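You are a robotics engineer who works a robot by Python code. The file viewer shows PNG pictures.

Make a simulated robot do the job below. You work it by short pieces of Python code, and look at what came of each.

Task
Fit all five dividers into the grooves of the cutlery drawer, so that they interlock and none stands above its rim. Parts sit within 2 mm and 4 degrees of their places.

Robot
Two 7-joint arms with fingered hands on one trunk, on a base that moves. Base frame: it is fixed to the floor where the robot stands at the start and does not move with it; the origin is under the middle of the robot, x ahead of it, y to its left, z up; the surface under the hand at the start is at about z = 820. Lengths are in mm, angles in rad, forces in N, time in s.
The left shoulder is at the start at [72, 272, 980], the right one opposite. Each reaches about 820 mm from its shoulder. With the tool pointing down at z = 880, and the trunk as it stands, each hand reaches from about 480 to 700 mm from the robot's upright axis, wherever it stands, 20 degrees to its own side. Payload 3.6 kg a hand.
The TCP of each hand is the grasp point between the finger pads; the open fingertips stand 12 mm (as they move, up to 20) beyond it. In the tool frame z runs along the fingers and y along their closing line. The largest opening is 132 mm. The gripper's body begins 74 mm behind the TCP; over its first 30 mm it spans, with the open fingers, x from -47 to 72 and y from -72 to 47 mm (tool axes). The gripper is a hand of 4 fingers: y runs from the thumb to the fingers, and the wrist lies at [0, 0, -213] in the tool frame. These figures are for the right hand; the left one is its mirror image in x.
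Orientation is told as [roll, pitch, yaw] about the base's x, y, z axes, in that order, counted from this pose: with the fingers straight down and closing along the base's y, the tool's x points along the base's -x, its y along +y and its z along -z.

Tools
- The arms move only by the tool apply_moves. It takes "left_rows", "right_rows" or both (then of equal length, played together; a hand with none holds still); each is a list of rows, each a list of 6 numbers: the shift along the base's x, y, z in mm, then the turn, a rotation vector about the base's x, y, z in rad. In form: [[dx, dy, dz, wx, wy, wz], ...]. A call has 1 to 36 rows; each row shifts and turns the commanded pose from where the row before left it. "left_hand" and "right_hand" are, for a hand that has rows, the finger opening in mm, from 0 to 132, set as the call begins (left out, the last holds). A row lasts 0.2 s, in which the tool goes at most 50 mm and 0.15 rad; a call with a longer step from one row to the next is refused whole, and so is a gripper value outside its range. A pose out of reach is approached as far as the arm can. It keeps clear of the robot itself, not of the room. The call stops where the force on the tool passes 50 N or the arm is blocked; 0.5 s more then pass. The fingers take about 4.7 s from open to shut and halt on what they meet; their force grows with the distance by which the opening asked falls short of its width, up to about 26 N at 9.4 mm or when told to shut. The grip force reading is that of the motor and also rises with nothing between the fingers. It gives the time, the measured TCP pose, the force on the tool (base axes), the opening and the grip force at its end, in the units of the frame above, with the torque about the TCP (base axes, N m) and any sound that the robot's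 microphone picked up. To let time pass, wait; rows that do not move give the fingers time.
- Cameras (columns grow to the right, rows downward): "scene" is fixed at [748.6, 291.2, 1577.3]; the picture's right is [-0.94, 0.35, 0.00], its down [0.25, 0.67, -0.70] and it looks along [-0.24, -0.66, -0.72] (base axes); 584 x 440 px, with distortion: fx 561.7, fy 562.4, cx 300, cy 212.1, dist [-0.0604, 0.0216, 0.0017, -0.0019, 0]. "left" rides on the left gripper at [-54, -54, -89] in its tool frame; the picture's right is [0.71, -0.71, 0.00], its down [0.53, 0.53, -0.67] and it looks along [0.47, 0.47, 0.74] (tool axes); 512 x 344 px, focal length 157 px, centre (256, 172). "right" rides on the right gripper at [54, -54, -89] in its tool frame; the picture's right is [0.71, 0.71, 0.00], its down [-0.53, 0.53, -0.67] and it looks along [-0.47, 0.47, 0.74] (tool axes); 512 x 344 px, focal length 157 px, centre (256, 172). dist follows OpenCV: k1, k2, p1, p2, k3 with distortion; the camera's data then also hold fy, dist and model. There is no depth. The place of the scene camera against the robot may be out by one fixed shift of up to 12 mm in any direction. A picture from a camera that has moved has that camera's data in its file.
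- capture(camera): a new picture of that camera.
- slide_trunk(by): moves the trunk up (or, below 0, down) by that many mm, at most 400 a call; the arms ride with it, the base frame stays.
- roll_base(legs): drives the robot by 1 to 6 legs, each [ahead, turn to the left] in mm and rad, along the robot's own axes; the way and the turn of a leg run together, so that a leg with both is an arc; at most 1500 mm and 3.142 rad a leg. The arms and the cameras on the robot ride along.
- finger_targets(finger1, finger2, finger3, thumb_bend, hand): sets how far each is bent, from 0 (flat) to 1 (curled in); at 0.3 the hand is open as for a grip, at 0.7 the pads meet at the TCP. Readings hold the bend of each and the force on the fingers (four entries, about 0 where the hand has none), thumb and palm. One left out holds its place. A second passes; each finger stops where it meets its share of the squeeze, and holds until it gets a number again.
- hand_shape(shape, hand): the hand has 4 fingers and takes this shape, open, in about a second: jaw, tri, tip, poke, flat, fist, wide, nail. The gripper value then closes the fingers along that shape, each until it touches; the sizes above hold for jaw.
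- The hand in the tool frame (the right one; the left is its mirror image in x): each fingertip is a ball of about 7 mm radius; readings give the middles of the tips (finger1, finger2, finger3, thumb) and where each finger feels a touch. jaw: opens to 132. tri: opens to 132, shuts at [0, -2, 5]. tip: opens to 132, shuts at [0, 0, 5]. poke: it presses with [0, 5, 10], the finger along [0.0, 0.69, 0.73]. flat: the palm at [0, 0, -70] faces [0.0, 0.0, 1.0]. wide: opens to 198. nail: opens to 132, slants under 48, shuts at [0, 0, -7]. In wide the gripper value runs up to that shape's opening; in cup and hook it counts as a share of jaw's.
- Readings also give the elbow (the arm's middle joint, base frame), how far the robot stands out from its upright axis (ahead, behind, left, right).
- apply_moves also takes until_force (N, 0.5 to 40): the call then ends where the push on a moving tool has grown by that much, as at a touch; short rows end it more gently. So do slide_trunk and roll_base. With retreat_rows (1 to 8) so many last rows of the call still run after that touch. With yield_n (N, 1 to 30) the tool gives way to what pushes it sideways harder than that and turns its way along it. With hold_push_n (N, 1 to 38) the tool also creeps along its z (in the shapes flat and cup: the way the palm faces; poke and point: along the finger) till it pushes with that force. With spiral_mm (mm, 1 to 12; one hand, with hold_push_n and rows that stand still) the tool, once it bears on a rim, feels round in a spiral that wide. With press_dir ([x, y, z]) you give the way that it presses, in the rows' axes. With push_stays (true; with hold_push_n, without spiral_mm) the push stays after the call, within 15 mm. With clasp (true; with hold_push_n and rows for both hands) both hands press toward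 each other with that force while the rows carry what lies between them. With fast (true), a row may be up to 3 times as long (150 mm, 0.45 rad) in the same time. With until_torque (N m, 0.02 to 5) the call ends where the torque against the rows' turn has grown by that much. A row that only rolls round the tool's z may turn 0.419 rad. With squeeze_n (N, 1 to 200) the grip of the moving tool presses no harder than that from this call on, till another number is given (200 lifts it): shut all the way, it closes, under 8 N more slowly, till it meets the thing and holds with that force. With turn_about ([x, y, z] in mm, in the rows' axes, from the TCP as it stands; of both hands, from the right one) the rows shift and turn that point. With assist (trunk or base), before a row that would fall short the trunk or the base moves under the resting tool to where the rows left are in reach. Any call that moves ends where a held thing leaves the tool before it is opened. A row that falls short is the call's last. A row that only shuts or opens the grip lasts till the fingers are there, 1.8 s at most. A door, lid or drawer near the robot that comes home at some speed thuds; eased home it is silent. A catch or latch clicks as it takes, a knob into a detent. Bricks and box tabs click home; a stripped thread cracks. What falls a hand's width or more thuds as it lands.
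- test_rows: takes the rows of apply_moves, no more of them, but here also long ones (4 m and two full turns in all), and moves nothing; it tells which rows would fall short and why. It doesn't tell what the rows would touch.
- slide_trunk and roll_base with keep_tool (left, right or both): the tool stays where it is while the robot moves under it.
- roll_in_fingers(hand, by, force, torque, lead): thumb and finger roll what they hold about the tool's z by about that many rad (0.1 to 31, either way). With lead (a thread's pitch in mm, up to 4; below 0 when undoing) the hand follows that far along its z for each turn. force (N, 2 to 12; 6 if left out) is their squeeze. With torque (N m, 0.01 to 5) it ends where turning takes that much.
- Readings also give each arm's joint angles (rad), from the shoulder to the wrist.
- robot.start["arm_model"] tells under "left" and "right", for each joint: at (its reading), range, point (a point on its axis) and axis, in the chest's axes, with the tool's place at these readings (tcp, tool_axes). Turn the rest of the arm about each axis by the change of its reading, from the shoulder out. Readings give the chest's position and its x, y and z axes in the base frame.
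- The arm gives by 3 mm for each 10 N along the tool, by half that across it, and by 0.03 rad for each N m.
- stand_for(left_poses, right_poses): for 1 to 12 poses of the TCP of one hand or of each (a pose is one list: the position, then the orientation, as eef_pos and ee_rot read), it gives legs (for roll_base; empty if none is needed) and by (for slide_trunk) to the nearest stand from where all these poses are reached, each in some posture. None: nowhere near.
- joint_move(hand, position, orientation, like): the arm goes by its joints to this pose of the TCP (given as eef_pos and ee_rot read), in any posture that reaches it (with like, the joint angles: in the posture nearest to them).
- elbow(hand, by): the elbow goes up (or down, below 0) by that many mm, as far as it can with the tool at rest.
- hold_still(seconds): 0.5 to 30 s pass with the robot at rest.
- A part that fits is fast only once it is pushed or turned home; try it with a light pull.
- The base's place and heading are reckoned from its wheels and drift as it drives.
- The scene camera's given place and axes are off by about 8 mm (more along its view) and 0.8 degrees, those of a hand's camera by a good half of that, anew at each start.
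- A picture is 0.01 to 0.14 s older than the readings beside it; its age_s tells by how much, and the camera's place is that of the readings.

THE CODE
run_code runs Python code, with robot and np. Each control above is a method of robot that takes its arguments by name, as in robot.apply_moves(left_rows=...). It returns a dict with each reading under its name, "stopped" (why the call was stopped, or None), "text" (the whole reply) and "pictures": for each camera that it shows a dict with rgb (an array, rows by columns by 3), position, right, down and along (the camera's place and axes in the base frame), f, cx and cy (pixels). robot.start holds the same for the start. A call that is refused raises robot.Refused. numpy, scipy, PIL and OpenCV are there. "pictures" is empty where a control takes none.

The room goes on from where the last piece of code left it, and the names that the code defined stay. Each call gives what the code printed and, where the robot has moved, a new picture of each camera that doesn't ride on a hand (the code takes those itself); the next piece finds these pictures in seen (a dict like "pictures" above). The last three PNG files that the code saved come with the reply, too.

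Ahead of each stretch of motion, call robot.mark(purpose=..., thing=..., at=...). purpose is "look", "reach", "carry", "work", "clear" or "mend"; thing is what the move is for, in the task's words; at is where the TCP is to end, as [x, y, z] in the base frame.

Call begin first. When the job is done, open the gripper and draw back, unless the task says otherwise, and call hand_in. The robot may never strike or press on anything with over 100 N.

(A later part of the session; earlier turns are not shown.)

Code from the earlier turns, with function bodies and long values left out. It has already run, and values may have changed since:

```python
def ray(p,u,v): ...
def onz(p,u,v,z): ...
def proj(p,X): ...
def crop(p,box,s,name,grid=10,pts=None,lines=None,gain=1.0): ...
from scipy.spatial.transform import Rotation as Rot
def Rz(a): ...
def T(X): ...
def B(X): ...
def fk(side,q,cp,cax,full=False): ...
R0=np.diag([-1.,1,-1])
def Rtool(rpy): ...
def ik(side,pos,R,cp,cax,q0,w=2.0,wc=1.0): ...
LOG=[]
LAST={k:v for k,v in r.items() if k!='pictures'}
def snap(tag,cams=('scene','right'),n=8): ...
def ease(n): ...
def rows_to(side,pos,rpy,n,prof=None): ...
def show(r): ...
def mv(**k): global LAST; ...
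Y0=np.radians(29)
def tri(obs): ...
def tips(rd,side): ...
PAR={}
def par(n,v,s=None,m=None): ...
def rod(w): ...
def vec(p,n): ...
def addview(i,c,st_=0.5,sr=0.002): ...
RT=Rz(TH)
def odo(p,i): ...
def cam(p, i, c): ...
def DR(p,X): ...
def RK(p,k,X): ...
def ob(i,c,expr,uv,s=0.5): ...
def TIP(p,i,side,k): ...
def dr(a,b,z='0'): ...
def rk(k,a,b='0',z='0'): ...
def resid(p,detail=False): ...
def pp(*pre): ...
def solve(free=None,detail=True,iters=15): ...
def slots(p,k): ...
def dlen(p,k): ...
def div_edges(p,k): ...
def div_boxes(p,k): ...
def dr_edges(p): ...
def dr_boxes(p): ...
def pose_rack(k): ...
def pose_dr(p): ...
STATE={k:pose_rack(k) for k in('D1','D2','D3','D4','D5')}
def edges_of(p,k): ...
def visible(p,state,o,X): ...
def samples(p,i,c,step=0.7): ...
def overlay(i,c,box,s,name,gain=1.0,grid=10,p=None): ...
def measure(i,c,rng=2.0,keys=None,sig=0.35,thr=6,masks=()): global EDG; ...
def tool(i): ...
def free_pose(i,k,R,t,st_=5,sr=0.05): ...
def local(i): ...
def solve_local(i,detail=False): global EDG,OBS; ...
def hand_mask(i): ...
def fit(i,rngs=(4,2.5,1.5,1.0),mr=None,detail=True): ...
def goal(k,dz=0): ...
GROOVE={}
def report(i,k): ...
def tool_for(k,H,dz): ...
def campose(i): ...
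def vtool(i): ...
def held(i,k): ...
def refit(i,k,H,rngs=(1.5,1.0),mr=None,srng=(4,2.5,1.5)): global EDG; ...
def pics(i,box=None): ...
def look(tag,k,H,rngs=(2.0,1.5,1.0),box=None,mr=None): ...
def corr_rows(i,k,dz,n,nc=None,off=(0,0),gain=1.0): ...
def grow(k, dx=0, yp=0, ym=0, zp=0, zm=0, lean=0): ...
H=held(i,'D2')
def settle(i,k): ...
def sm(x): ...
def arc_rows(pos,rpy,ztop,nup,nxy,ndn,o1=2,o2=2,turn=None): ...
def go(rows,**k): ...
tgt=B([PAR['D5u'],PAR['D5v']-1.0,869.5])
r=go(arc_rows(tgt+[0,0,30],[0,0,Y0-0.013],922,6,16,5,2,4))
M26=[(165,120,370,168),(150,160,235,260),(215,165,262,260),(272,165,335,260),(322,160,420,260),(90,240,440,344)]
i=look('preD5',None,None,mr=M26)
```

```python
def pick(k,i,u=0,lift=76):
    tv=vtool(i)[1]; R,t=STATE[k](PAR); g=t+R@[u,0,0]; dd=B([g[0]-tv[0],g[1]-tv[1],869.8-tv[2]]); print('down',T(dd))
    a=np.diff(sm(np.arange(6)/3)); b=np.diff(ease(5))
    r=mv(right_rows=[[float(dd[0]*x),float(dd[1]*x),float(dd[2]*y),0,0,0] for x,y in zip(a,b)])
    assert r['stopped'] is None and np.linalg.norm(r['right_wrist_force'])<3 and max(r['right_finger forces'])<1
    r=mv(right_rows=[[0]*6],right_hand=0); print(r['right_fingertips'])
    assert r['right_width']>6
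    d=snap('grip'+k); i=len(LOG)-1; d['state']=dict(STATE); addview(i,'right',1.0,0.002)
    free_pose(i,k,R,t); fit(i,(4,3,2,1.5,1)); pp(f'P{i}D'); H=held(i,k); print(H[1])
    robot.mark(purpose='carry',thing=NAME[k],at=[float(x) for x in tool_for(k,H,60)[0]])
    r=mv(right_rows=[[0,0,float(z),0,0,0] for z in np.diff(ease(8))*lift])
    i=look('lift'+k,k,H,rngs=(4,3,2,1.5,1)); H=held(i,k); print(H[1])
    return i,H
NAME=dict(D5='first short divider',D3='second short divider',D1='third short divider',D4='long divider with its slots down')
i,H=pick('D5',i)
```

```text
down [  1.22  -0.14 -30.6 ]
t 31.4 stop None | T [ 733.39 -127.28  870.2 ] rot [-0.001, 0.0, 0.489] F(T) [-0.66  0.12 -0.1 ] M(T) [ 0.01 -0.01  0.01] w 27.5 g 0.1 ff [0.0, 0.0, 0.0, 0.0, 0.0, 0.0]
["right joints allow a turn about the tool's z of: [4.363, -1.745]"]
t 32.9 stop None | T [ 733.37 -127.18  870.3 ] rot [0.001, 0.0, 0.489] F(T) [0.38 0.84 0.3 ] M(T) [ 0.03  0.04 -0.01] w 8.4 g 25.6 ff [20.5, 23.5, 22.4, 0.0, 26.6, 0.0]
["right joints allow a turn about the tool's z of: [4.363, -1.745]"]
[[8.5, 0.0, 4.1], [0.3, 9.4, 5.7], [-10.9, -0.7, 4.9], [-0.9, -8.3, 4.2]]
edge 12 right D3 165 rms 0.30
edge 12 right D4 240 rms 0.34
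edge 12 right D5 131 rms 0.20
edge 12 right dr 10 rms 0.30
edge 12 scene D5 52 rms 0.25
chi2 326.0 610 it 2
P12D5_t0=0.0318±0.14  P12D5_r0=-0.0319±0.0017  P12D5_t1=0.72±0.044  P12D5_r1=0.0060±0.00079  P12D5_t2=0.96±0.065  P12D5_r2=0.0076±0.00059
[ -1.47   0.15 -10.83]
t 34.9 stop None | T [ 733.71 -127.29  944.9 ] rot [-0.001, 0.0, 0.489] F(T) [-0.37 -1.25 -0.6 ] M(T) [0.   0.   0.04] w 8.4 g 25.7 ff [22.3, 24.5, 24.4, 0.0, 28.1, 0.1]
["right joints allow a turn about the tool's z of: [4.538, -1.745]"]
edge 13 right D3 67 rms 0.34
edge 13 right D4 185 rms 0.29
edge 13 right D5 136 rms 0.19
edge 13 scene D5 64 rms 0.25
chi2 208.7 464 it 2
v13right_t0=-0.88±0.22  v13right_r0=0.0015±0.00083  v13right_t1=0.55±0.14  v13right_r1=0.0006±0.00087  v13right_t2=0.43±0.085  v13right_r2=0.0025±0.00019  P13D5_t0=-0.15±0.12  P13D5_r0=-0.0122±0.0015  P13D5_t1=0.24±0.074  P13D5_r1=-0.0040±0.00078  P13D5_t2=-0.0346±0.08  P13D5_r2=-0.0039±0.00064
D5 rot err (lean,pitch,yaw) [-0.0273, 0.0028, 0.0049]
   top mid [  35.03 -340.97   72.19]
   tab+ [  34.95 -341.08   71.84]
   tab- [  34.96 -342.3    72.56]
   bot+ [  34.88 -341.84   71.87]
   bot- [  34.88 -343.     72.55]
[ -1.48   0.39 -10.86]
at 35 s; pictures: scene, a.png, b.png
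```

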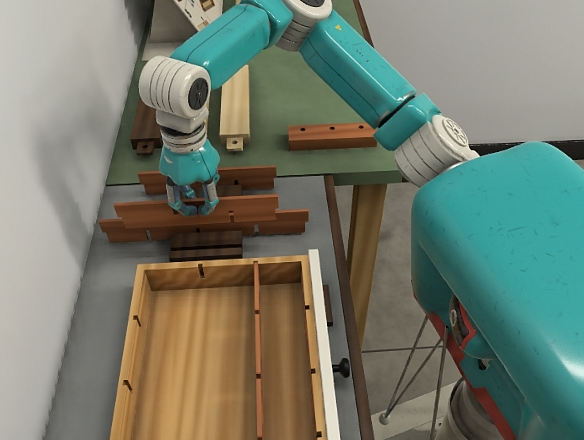

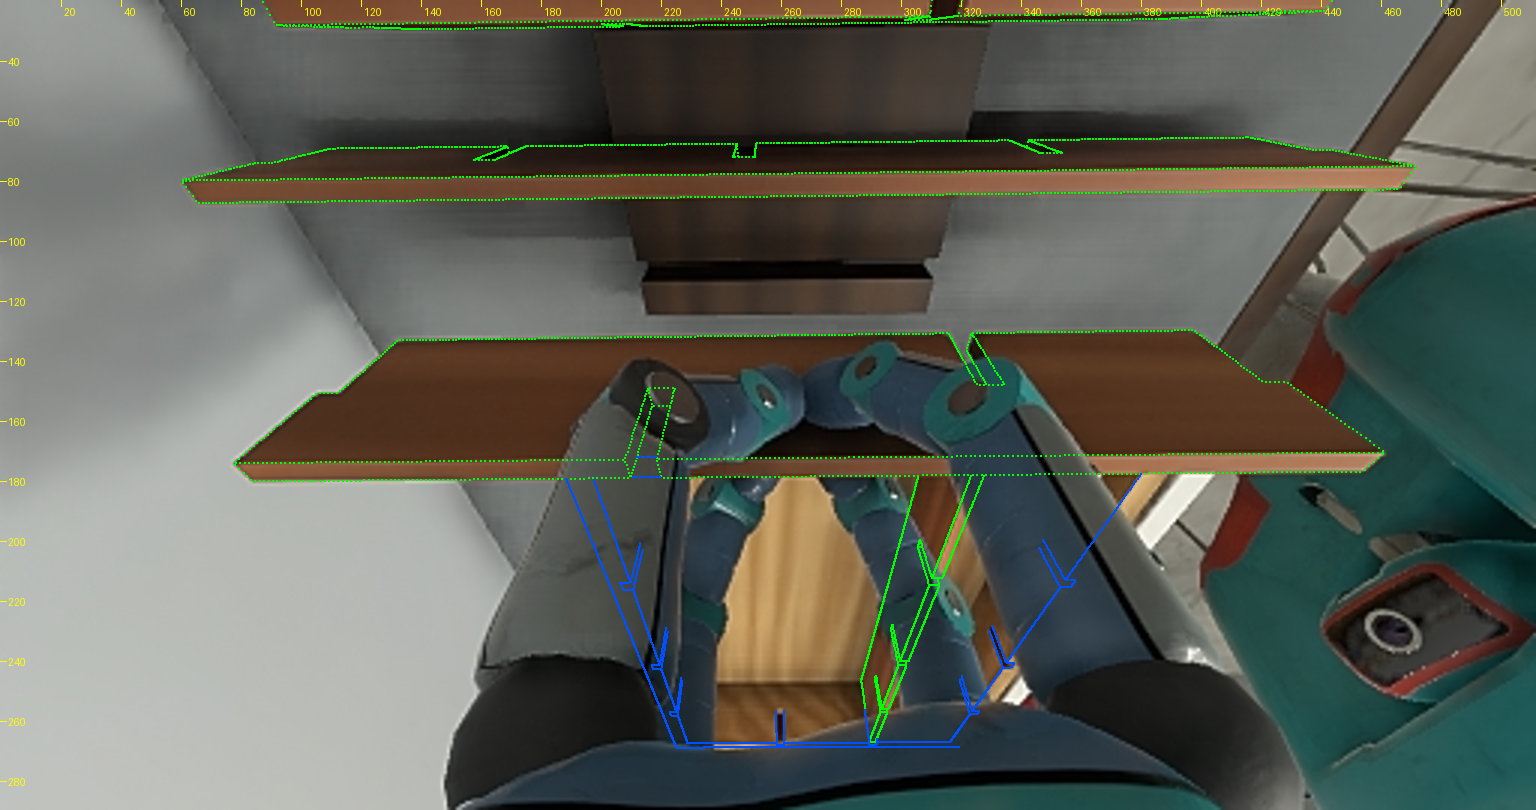

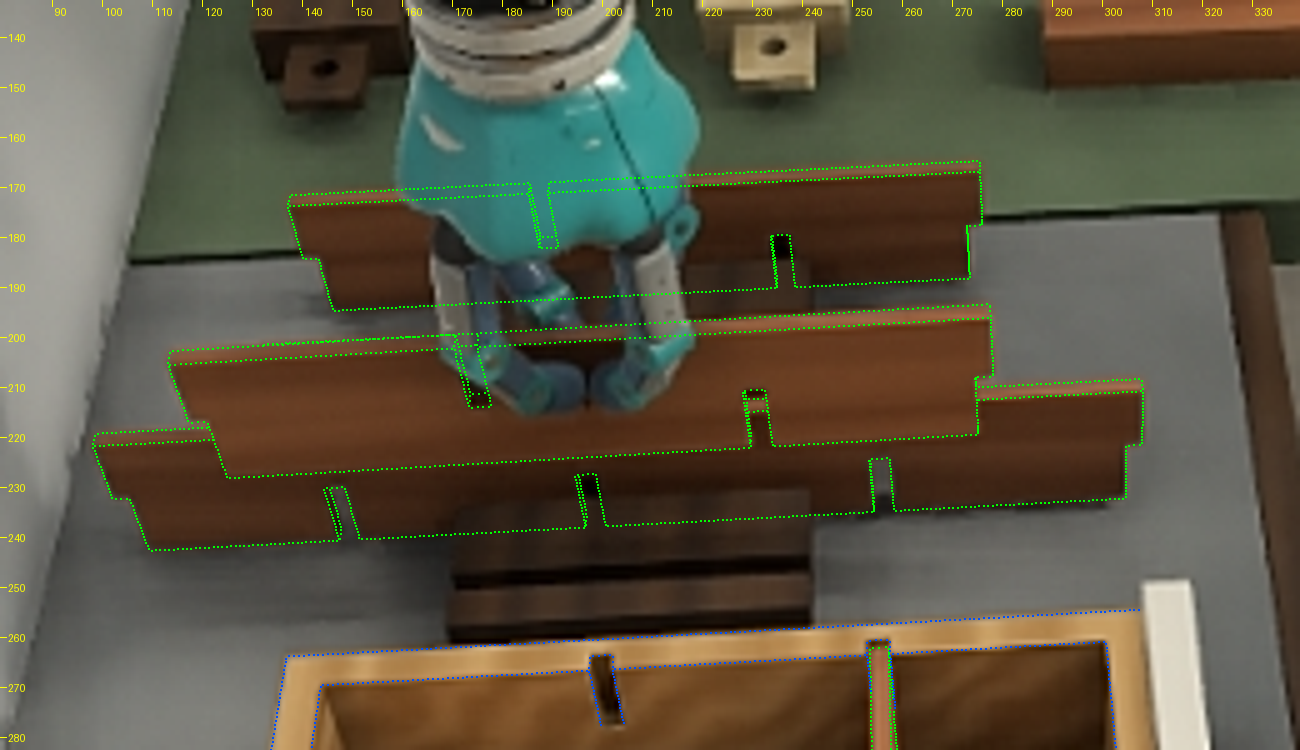

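```python
pos,rpy=tool_for('D5',H,60)
r=go(arc_rows(pos,rpy,0,0,14,7,0,7))
i=look('hoverD5','D5',H); H=held(i,'D5'); print(H[1],r['right_joint angles'],r['chest position'])
```

```text
rows 14 max step 36.688035376688845 0.00315767868354269
t 38.2 stop None | T [701.97 215.95 933.2 ] rot [0.015, -0.017, 0.488] F(T) [-0.37  0.21 -1.2 ] M(T) [-0.01 -0.   -0.04] w 8.5 g 26.9 ff [24.1, 25.5, 24.0, 0.0, 27.0, 0.0]
["right joints allow a turn about the tool's z of: [4.189, -2.094]"]
edge 14 right D2 68 rms 0.37
edge 14 right dr 129 rms 0.21
edge 14 right D5 141 rms 0.20
edge 14 scene D5 39 rms 0.23
chi2 139.1 389 it 1
v14right_t0=-1.67±0.13  v14right_r0=-0.0013±0.00079  v14right_t1=-1.83±0.12  v14right_r1=0.0015±0.00066  v14right_t2=1.39±0.046  v14right_r2=0.0011±0.00021  P14D5_t0=-0.22±0.11  P14D5_r0=-0.0003±0.0014  P14D5_t1=-0.0016±0.059  P14D5_r1=-0.0012±0.00074  P14D5_t2=-0.0042±0.068  P14D5_r2=-0.0035±0.00053
D5 rot err (lean,pitch,yaw) [-0.0059, 0.0006, 0.0005]
   top mid [-1.41 -0.51 59.98]
   tab+ [-1.43 -0.61 59.91]
   tab- [-1.43 -0.73 60.06]
   bot+ [-1.45 -0.78 59.91]
   bot- [-1.45 -0.88 60.05]
[ -1.33   0.53 -10.87] [2.288, 0.429, -1.698, 1.058, 2.251, -1.525, -1.044] [254.6, 0.2, 951.1]
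at 38 s; pictures: scene, a.png, b.png
```

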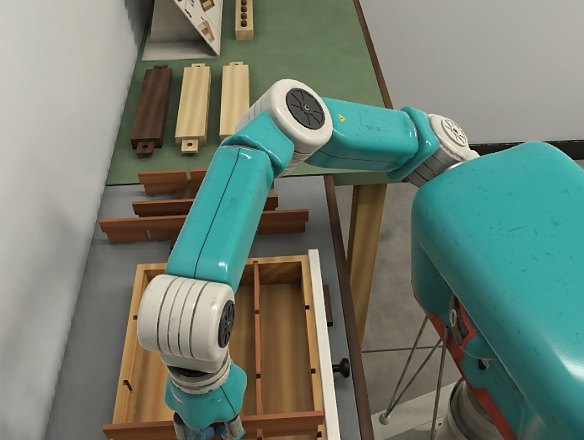

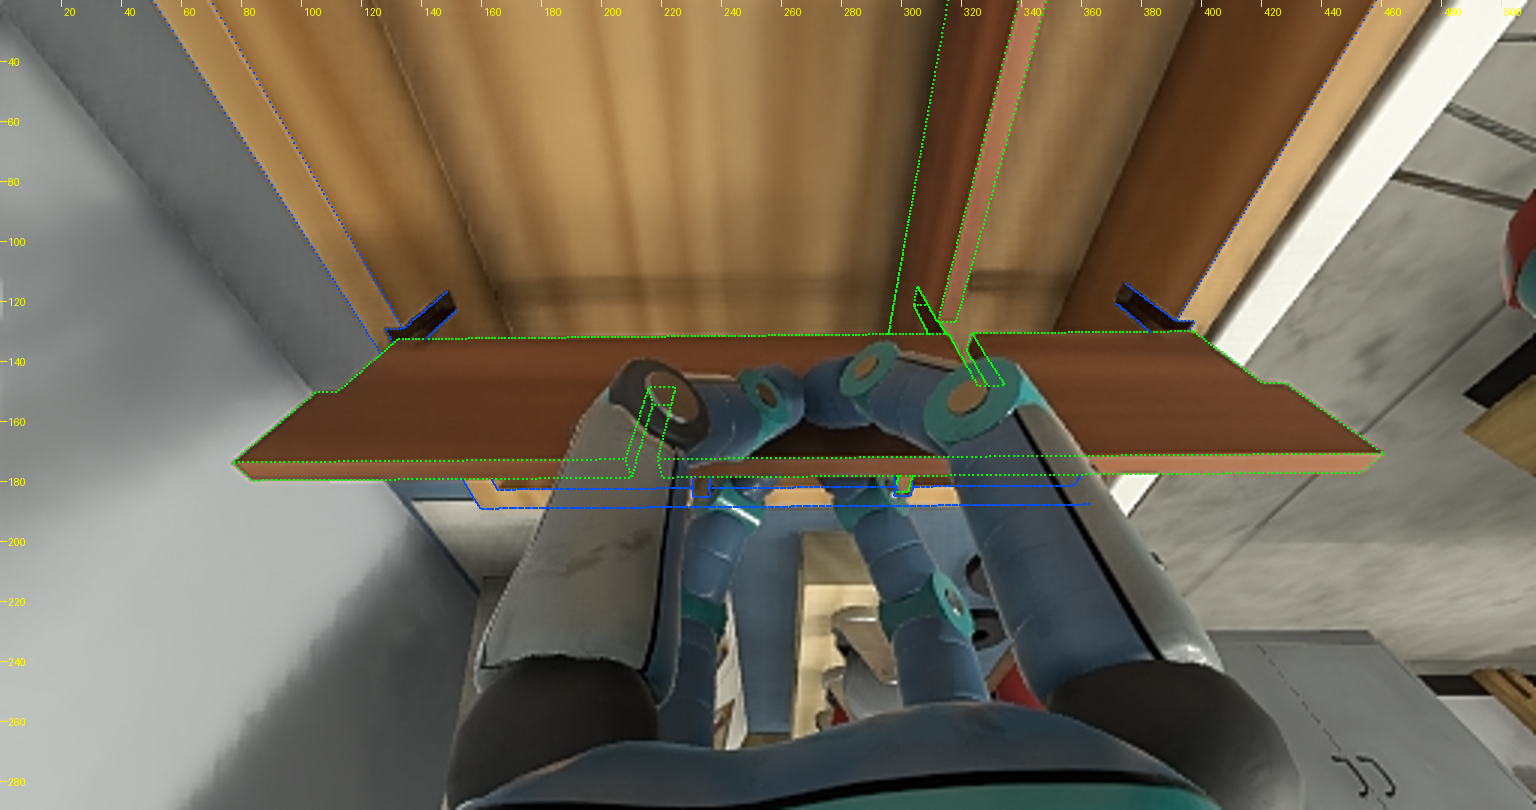

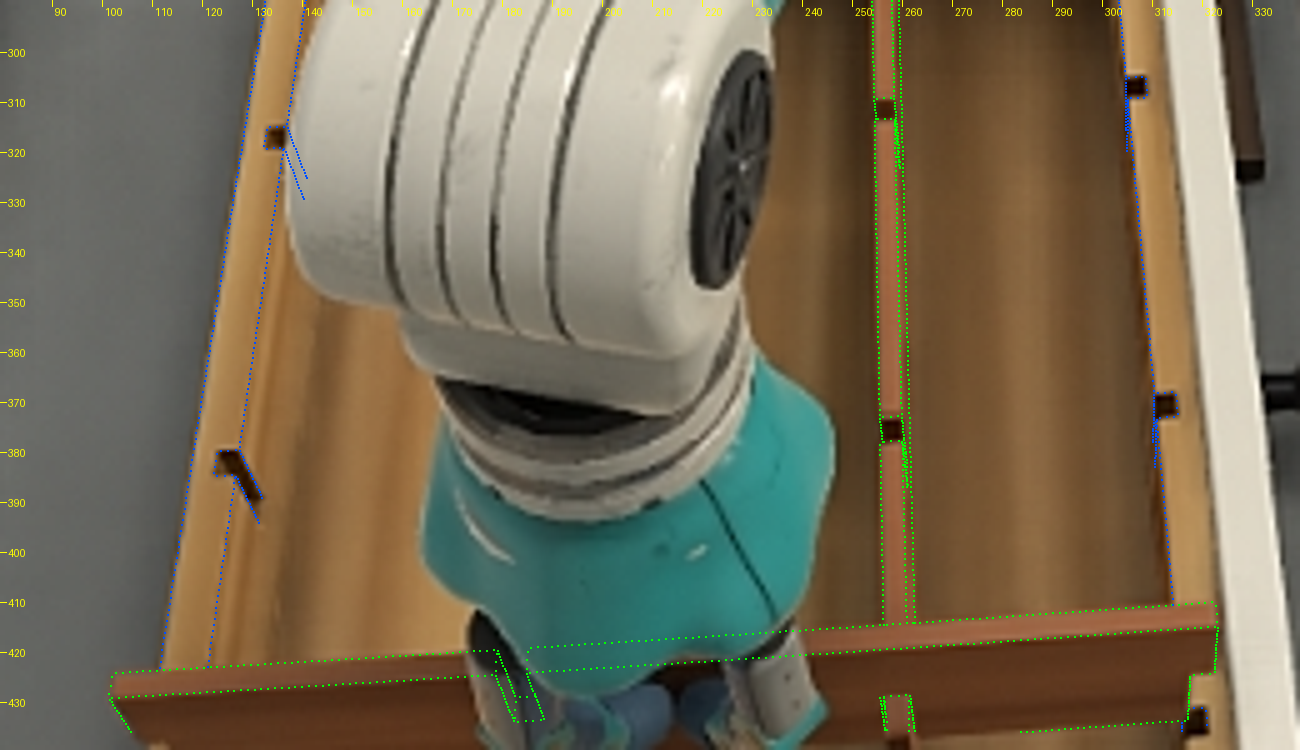

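```python
robot.mark(purpose='work',thing='first short divider into its grooves',at=[float(x) for x in tool_for('D5',H,-2)[0]])
r=mv(right_rows=corr_rows(i,'D5',29.5,9,2,off=(0,0.15)),until_force=4)
i=look('tabsD5','D5',H); H=held(i,'D5'); print(H[1],r['right_joint angles'])
```

```text
step [  1.43   0.71 -30.49] [0.0059, -0.0007, -0.0005]
t 40.5 stop None | T [703.53 216.3  903.  ] rot [0.025, -0.024, 0.487] F(T) [-0.62 -0.39 -0.4 ] M(T) [-0.02  0.07  0.03] w 8.0 g 26.1 ff [24.1, 26.1, 24.1, 0.0, 27.5, 0.0]
["right joints allow a turn about the tool's z of: [4.189, -2.094]"]
edge 15 right D2 55 rms 0.34
edge 15 right dr 106 rms 0.22
edge 15 right D5 133 rms 0.21
edge 15 scene D5 24 rms 0.19
chi2 122.2 330 it 2
v15right_t0=-2.28±0.095  v15right_r0=-0.0003±0.00073  v15right_t1=-0.64±0.1  v15right_r1=0.0010±0.00051  v15right_t2=1.42±0.038  v15right_r2=0.0012±0.00044  P15D5_t0=0.14±0.17  P15D5_r0=0.0026±0.0017  P15D5_t1=-0.19±0.068  P15D5_r1=0.0048±0.00088  P15D5_t2=0.0091±0.068  P15D5_r2=0.0015±0.00068
D5 rot err (lean,pitch,yaw) [0.0049, 0.0051, 0.0001]
   top mid [-0.6  -0.13 29.69]
   tab+ [-0.73  0.01 29.06]
   tab- [-0.73 -0.01 30.32]
   bot+ [-0.87  0.14 29.09]
   bot- [-0.87  0.12 30.29]
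[ -1.45   0.3  -10.88] [2.26, 0.438, -1.728, 1.126, 2.241, -1.443, -1.019]
at 40 s; pictures: scene, a.png, b.png
```

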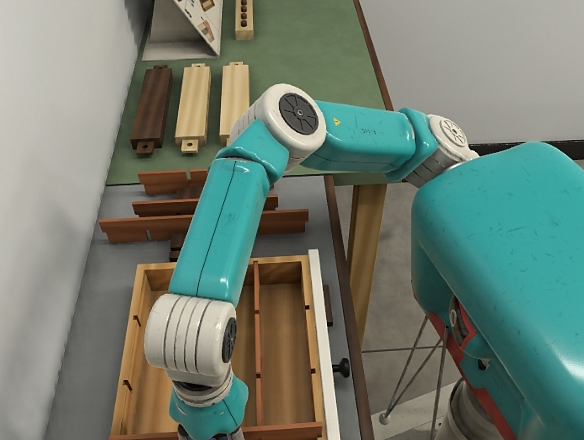

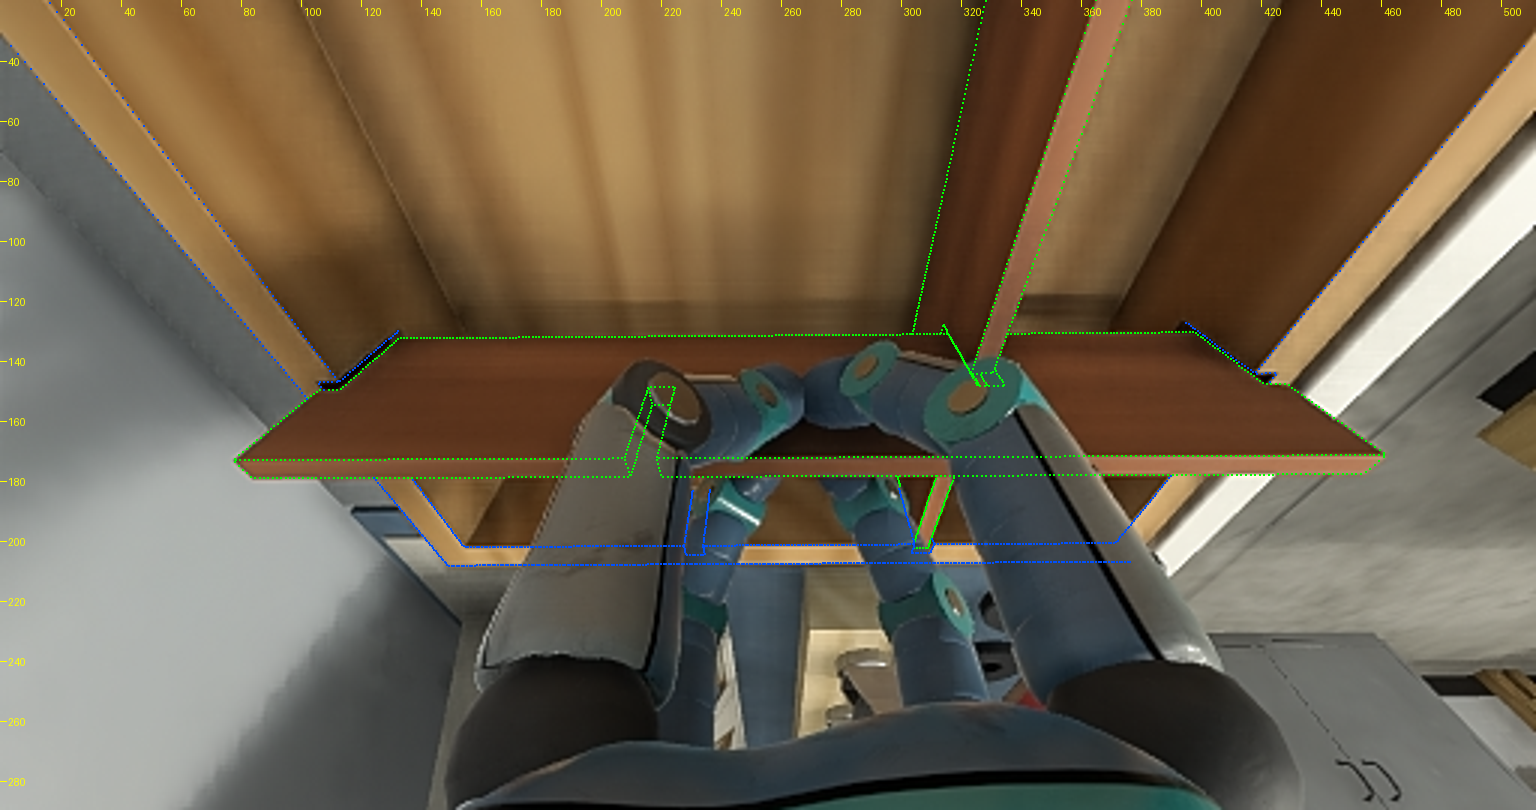

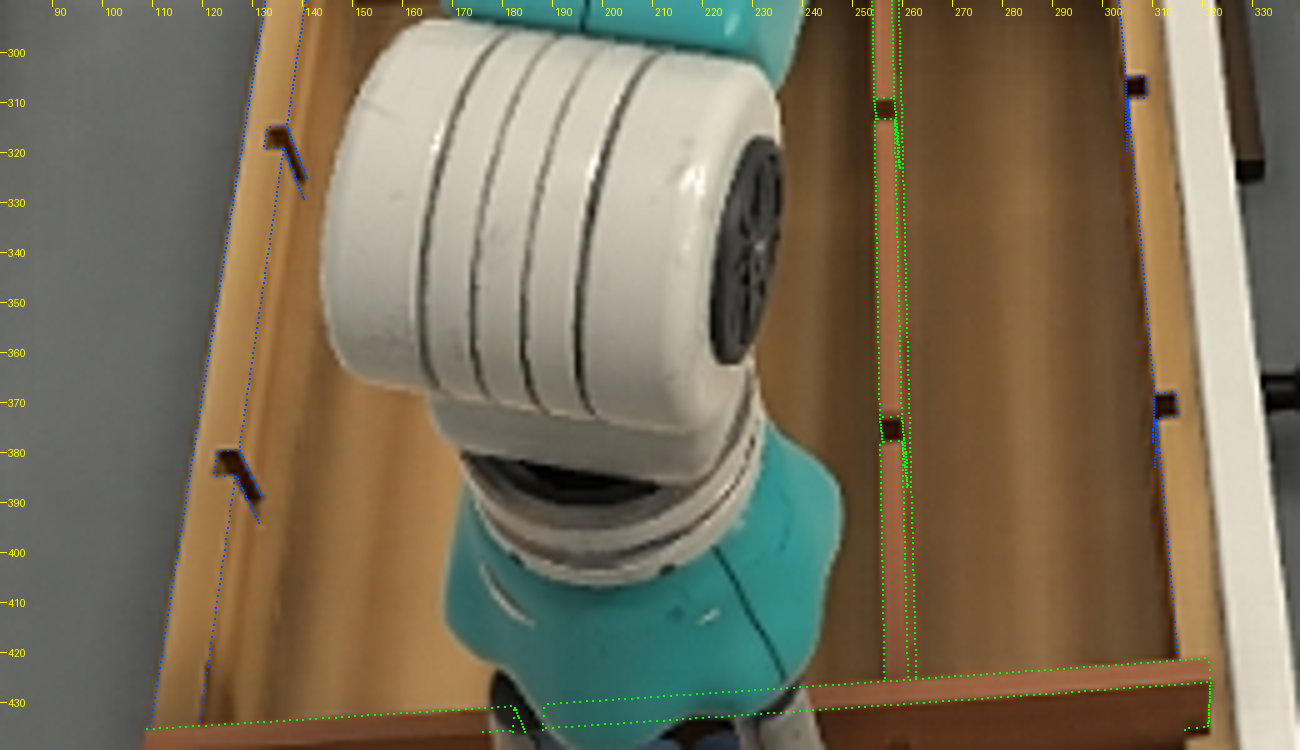

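```python
def errs(i,k):
    R,t=LOG[i]['state'][k](PAR); Rg,tg=goal(k); L=dlen(PAR,k)/2
    return np.array([Rg.T@(R@x+t-tg)-x for x in [(L,0,-PAR['hu']),(-L,0,-PAR['hu'])]])
def home(i,k,H):
    e=errs(i,k); dist=e[:,2].mean()+2.2
    f=(dist-3)/21; rows=[[0,0,-float(z),0,0,0] for z in (3*f,5*f,5*f,5*f,3*f,2,1.5,1.5,1,1,1)]
    r=mv(right_rows=rows,until_force=8)
    i=look('home'+k,k,H); return i,held(i,k)
r=mv(right_rows=[grow('D5',0.5,0,0,-1.5,-1.5),grow('D5',0.1,0,0,-2,-2),grow('D5',0,0,0,-2,-2),grow('D5',0,0,0,-2.5,-2.5)],until_force=4)
i=look('inD5','D5',H); H=held(i,'D5'); e=errs(i,'D5')
if r['stopped'] is None and e[:,2].max()<24.5: i,H=home(i,'D5',H)
```

```text
t 41.8 stop None | T [704.34 216.74 894.4 ] rot [0.025, -0.024, 0.487] F(T) [-1.35  0.34 -1.  ] M(T) [-0.04  0.04  0.01] w 8.0 g 26.3 ff [24.5, 25.8, 23.7, 0.1, 26.9, 0.0]
["right joints allow a turn about the tool's z of: [4.189, -2.094]"]
edge 16 right D2 53 rms 0.37
edge 16 right dr 96 rms 0.14
edge 16 right D5 123 rms 0.23
edge 16 scene D5 17 rms 0.16
chi2 90.0 301 it 2
v16right_t0=-0.19±0.092  v16right_r0=-0.0000±0.0007  v16right_t1=-1.35±0.09  v16right_r1=0.0026±0.00051  v16right_t2=0.18±0.04  v16right_r2=0.0004±0.00031  P16D5_t0=-0.27±0.23  P16D5_r0=0.0002±0.0018  P16D5_t1=-0.0435±0.07  P16D5_r1=-0.0010±0.0011  P16D5_t2=0.0356±0.073  P16D5_r2=-0.0006±0.00093
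D5 rot err (lean,pitch,yaw) [0.0045, 0.0053, -0.0006]
   top mid [ 0.38  0.2  21.65]
   tab+ [ 0.24  0.24 20.99]
   tab- [ 0.24  0.38 22.31]
   bot+ [ 0.09  0.37 21.02]
   bot- [ 0.1   0.5  22.28]
t 44.8 stop stopped in row 11 (right hand): the force on the tool changed by as much as was asked; the commanded pose now lies on the row's line, as far along as the tool got | T [703.07 217.21 870.3 ] rot [0.022, -0.024, 0.488] F(T) [ 0.39 -0.62  2.5 ] M(T) [-0.03 -0.04 -0.03] w 7.6 g 26.0 ff [25.8, 26.8, 24.5, 0.0, 27.5, 0.0]
["right joints allow a turn about the tool's z of: [4.189, -2.094]", "stopped in row 11 (right hand): the force on the tool changed by as much as was asked; the commanded pose now lies on the row's line, as far along as the tool got"]
edge 17 right D2 60 rms 0.27
edge 17 right dr 114 rms 0.18
edge 17 right D5 111 rms 0.20
edge 17 scene D5 6 rms 0.13
chi2 78.4 303 it 0
v17right_t0=-1.36±0.077  v17right_r0=-0.0020±0.00061  v17right_t1=-1.32±0.066  v17right_r1=-0.0016±0.0004  v17right_t2=0.68±0.049  v17right_r2=-0.0002±0.00032  P17D5_t0=0.0707±0.36  P17D5_r0=-0.0005±0.002  P17D5_t1=-0.0887±0.1  P17D5_r1=-0.0032±0.0017  P17D5_t2=0.22±0.093  P17D5_r2=-0.0012±0.0015
D5 rot err (lean,pitch,yaw) [0.0037, -0.0017, -0.0023]
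   top mid [-0.29  0.23 -1.88]
   tab+ [-0.24  0.04 -1.67]
   tab- [-0.24  0.61 -2.1 ]
   bot+ [-0.19  0.15 -1.68]
   bot- [-0.19  0.69 -2.09]
at 45 s; pictures: scene, a.png, b.png
```

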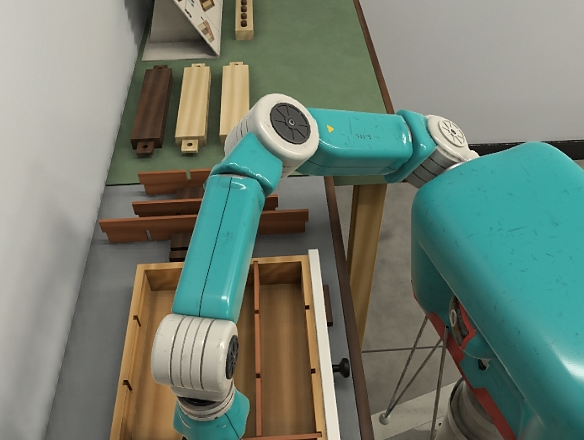

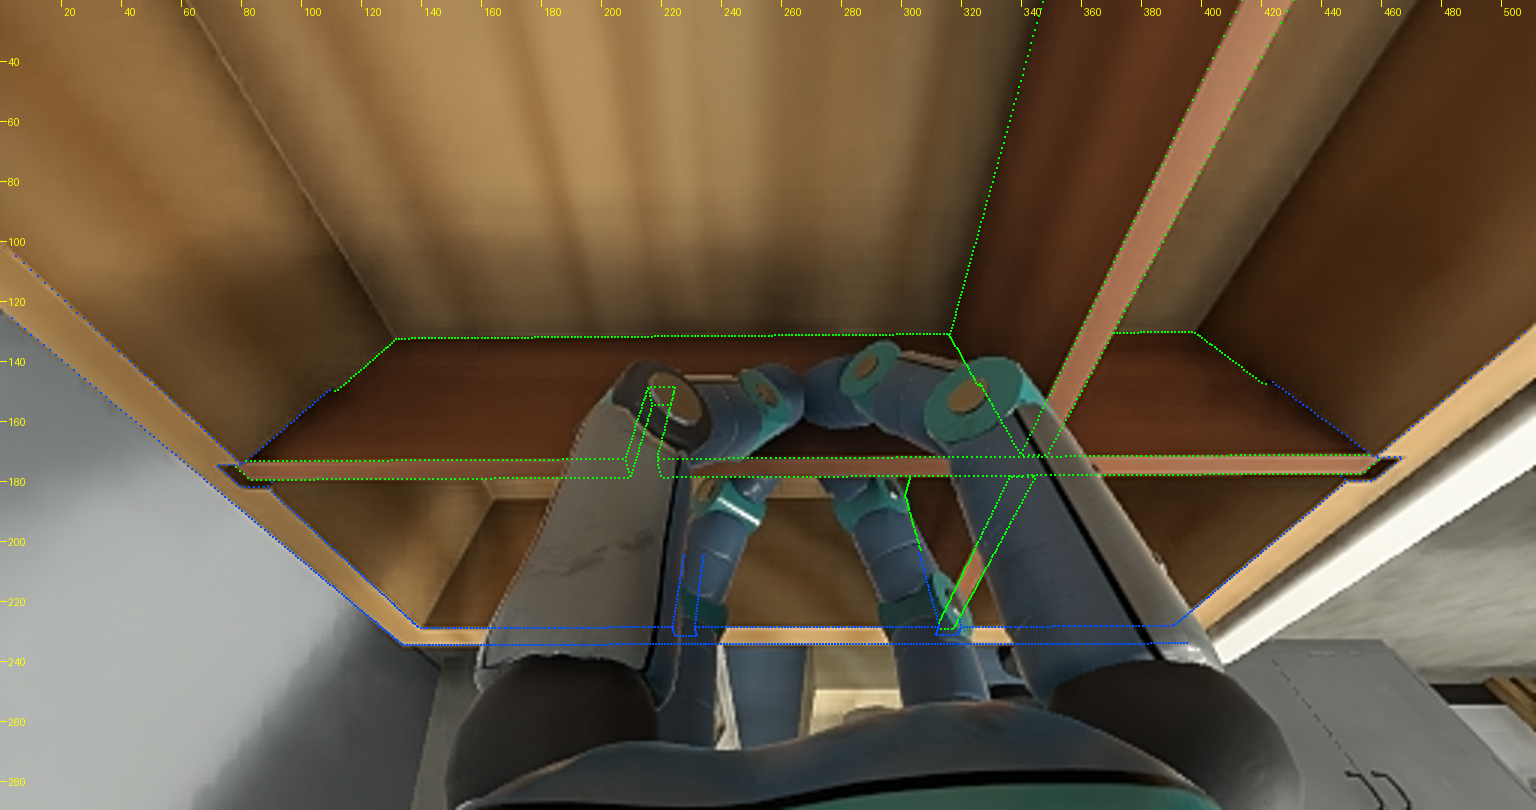

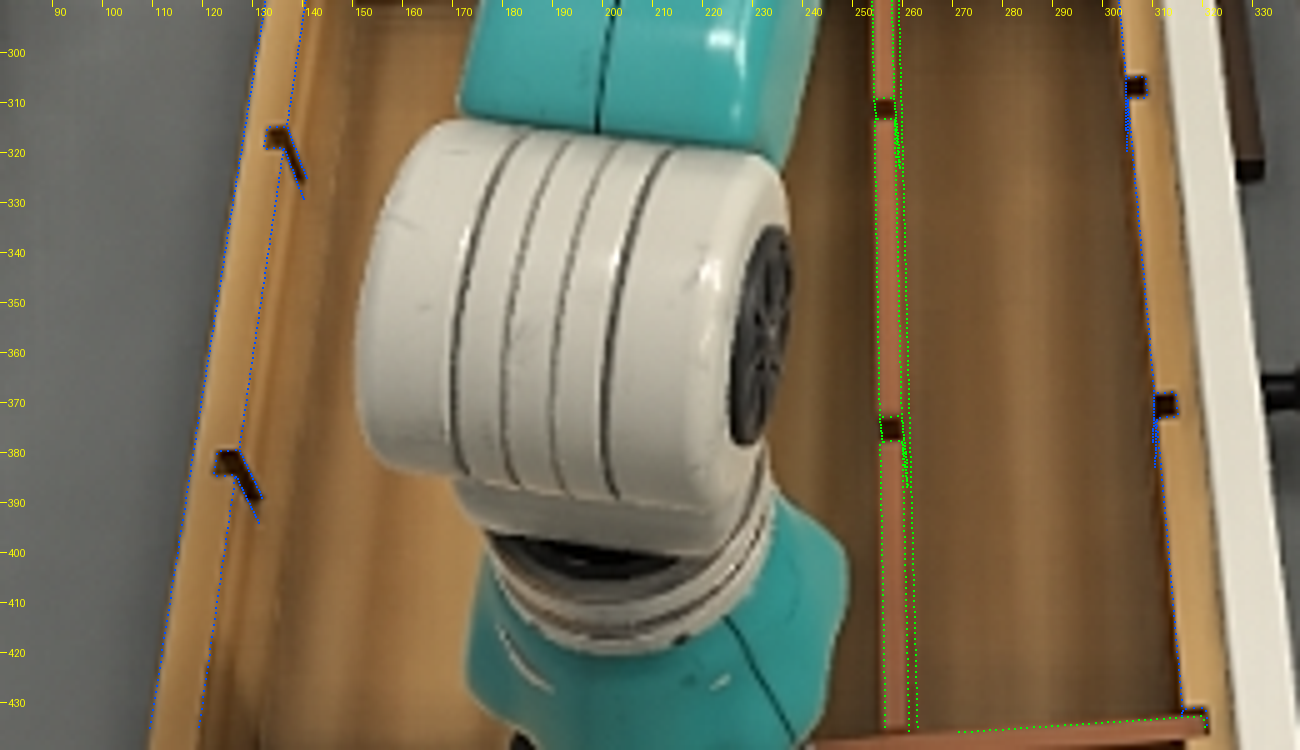

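```python
settle(i,'D5'); GROOVE.update(D1='b2',D3='b1'); NAME.update(D1='second short divider',D3='third short divider')
robot.mark(purpose='clear',thing='first short divider in its grooves',at=[float(x) for x in np.array(LAST['right_eef_pos'])+[0,0,50]])
r=mv(right_rows=[[0]*6],right_hand=26)
tgt=B([PAR['D1u'],PAR['D1v']-1.0,869.5])
robot.mark(purpose='reach',thing=NAME['D1'],at=[float(x) for x in tgt])
r=go(arc_rows(tgt+[0,0,30],[0,0,Y0-0.013],922,6,17,5,2,4))
i=look('preD1',None,None,mr=M26); print(vtool(i)[1],Rot.from_matrix(RT@vtool(i)[0]@R0.T).as_euler('xyz').round(4).tolist())
```

```text
t 46.1 stop None | T [703.9  218.28 869.7 ] rot [0.023, -0.025, 0.489] F(T) [-0.08  0.29  0.4 ] M(T) [ 0.01  0.03 -0.04] w 26.1 g 0.0 ff [0.0, 0.0, 0.0, 0.1, 0.0, 0.0]
["right joints allow a turn about the tool's z of: [4.189, -2.094]"]
rows 22 max step 43.83138307996484 0.0030130855232694885
t 50.8 stop None | T [ 732.48 -280.47  900.9 ] rot [0.003, -0.007, 0.486] F(T) [-0.45  0.49  0.1 ] M(T) [-0.03  0.02 -0.03] w 26.3 g 0.0 ff [0.1, 0.1, 0.1, 0.1, 0.0, 0.1]
["right joints allow a turn about the tool's z of: [4.538, -1.222]"]
edge 18 right D1 85 rms 0.20
edge 18 right D3 4 rms 0.46
edge 18 right D4 23 rms 0.14
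chi2 33.1 118 it 2
v18right_t0=-0.48±0.37  v18right_r0=-0.0008±0.0012  v18right_t1=1.57±0.19  v18right_r1=0.0015±0.0011  v18right_t2=0.42±0.13  v18right_r2=-0.0003±0.00085
[ 731.27 -278.46  899.77] [0.0037, -0.0044, 0.488]
at 51 s; pictures: scene, a.png, b.png
```

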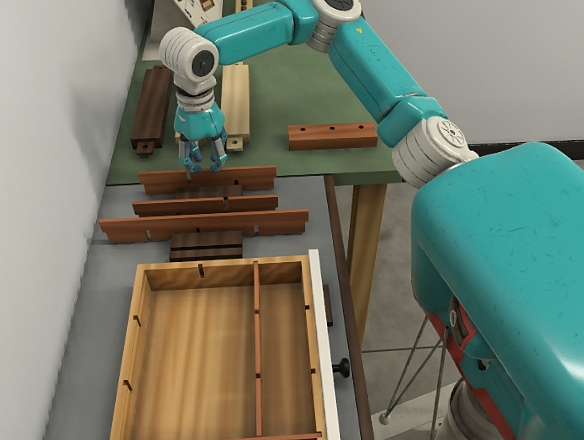

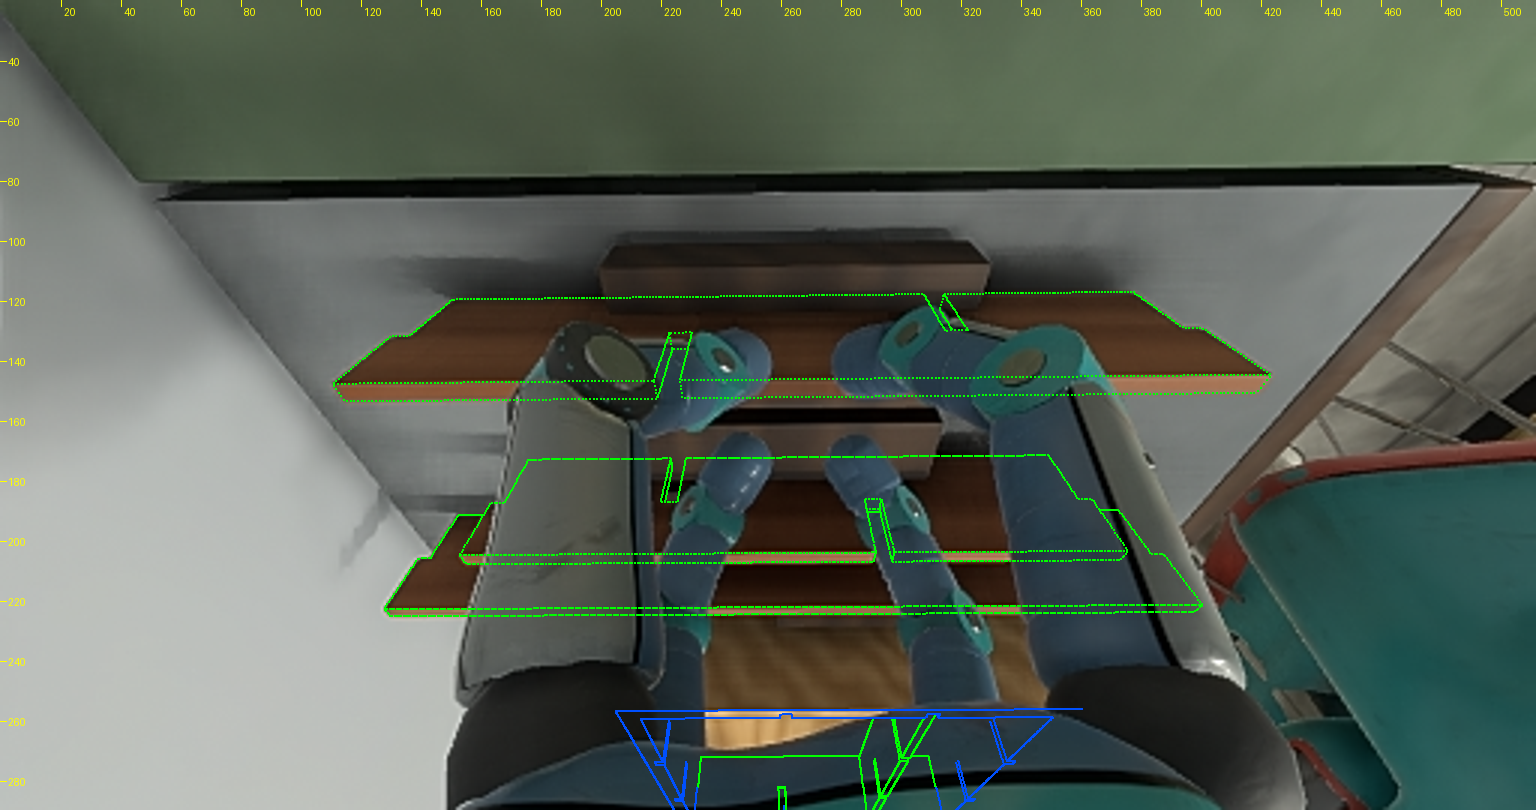

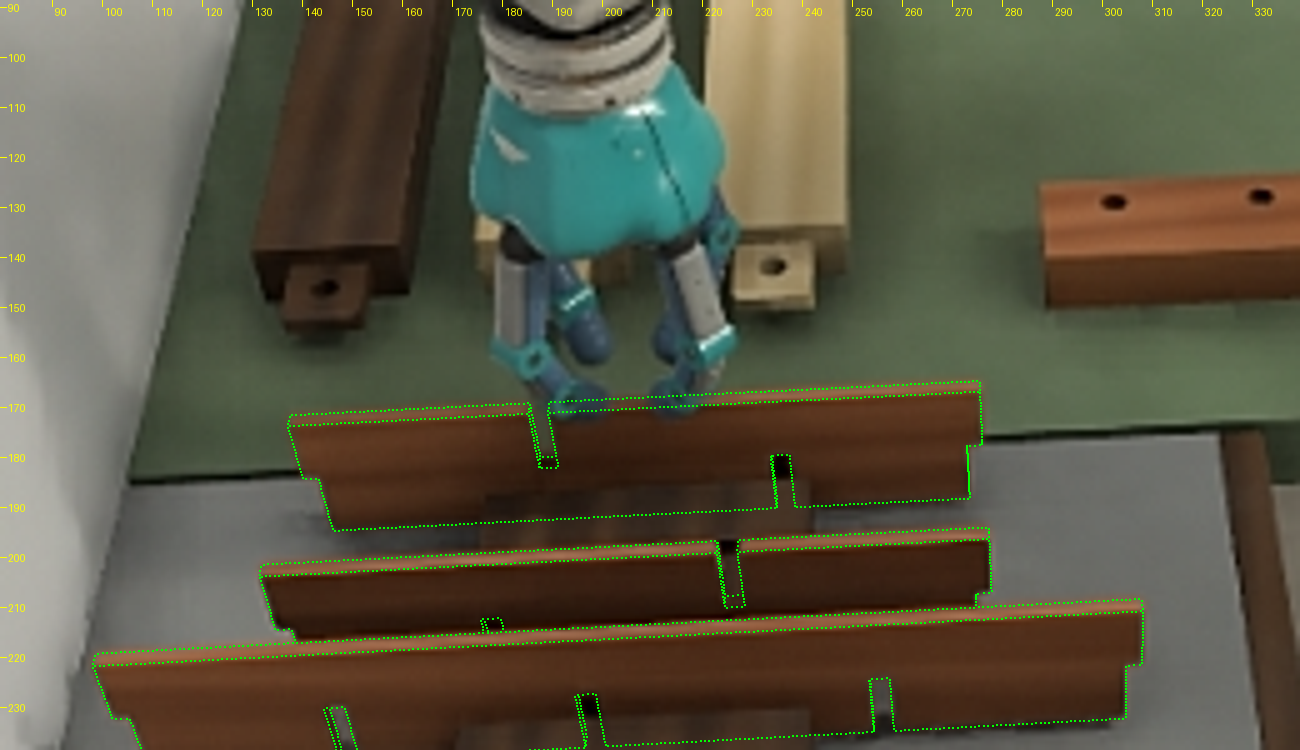

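```python
i,H=pick('D1',i)
```

```text
down [  0.12   1.17 -29.97]
t 52.1 stop None | T [ 731.19 -279.59  870.7 ] rot [0.003, -0.005, 0.486] F(T) [-0.29  0.65  0.5 ] M(T) [-0.01 -0.   -0.02] w 26.3 g 0.0 ff [0.1, 0.1, 0.1, 0.1, 0.0, 0.0]
["right joints allow a turn about the tool's z of: [4.538, -1.396]"]
t 53.6 stop None | T [ 729.4  -278.44  870.2 ] rot [0.003, -0.007, 0.486] F(T) [ 1.36 -0.03 -0.3 ] M(T) [0.01 0.01 0.04] w 8.5 g 25.9 ff [23.7, 22.9, 26.8, 0.1, 26.0, 0.0]
["right joints allow a turn about the tool's z of: [4.538, -1.396]"]
[[10.4, -0.6, 4.1], [-0.5, 10.0, 3.0], [-8.0, -0.3, 5.0], [0.3, -9.1, 4.1]]
edge 19 right D1 133 rms 0.19
edge 19 right D3 30 rms 0.29
edge 19 right D4 18 rms 0.07
edge 19 scene D1 53 rms 0.24
chi2 54.6 246 it 1
P19D1_t0=-0.41±0.16  P19D1_r0=-0.0090±0.0024  P19D1_t1=0.56±0.19  P19D1_r1=0.0081±0.0013  P19D1_t2=0.76±0.15  P19D1_r2=-0.0110±0.001
[ -0.34   0.04 -10.61]
t 55.8 stop None | T [ 732.7  -277.59  946.8 ] rot [-0.002, 0.0, 0.488] F(T) [-0.45 -0.23 -1.4 ] M(T) [ 0.04  0.02 -0.03] w 8.5 g 26.0 ff [23.4, 23.2, 26.4, 0.1, 26.3, 0.1]
["right joints allow a turn about the tool's z of: [4.538, -1.222]"]
edge 20 right D3 2 rms 0.30
edge 20 right D4 18 rms 0.15
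edge 20 right dr 1 rms 0.24
edge 20 right D1 137 rms 0.18
edge 20 scene D1 65 rms 0.18
chi2 55.6 235 it 1
v20right_t0=-1.49±0.42  v20right_r0=0.0012±0.0016  v20right_t1=-0.22±0.37  v20right_r1=0.0016±0.0015  v20right_t2=1.09±0.29  v20right_r2=0.0012±0.0014  P20D1_t0=-0.96±0.17  P20D1_r0=-0.0060±0.0021  P20D1_t1=-0.85±0.26  P20D1_r1=-0.0025±0.0013  P20D1_t2=0.68±0.21  P20D1_r2=-0.0045±0.0012
D1 rot err (lean,pitch,yaw) [-0.0235, 0.0074, -0.0164]
   top mid [  34.82 -408.97   73.19]
   tab+ [  34.6  -411.64   72.3 ]
   tab- [  34.64 -407.55   74.1 ]
   bot+ [  34.39 -412.18   72.35]
   bot- [  34.43 -408.27   74.06]
[ -0.14   0.39 -10.64]
at 56 s; pictures: scene, a.png, b.png
```

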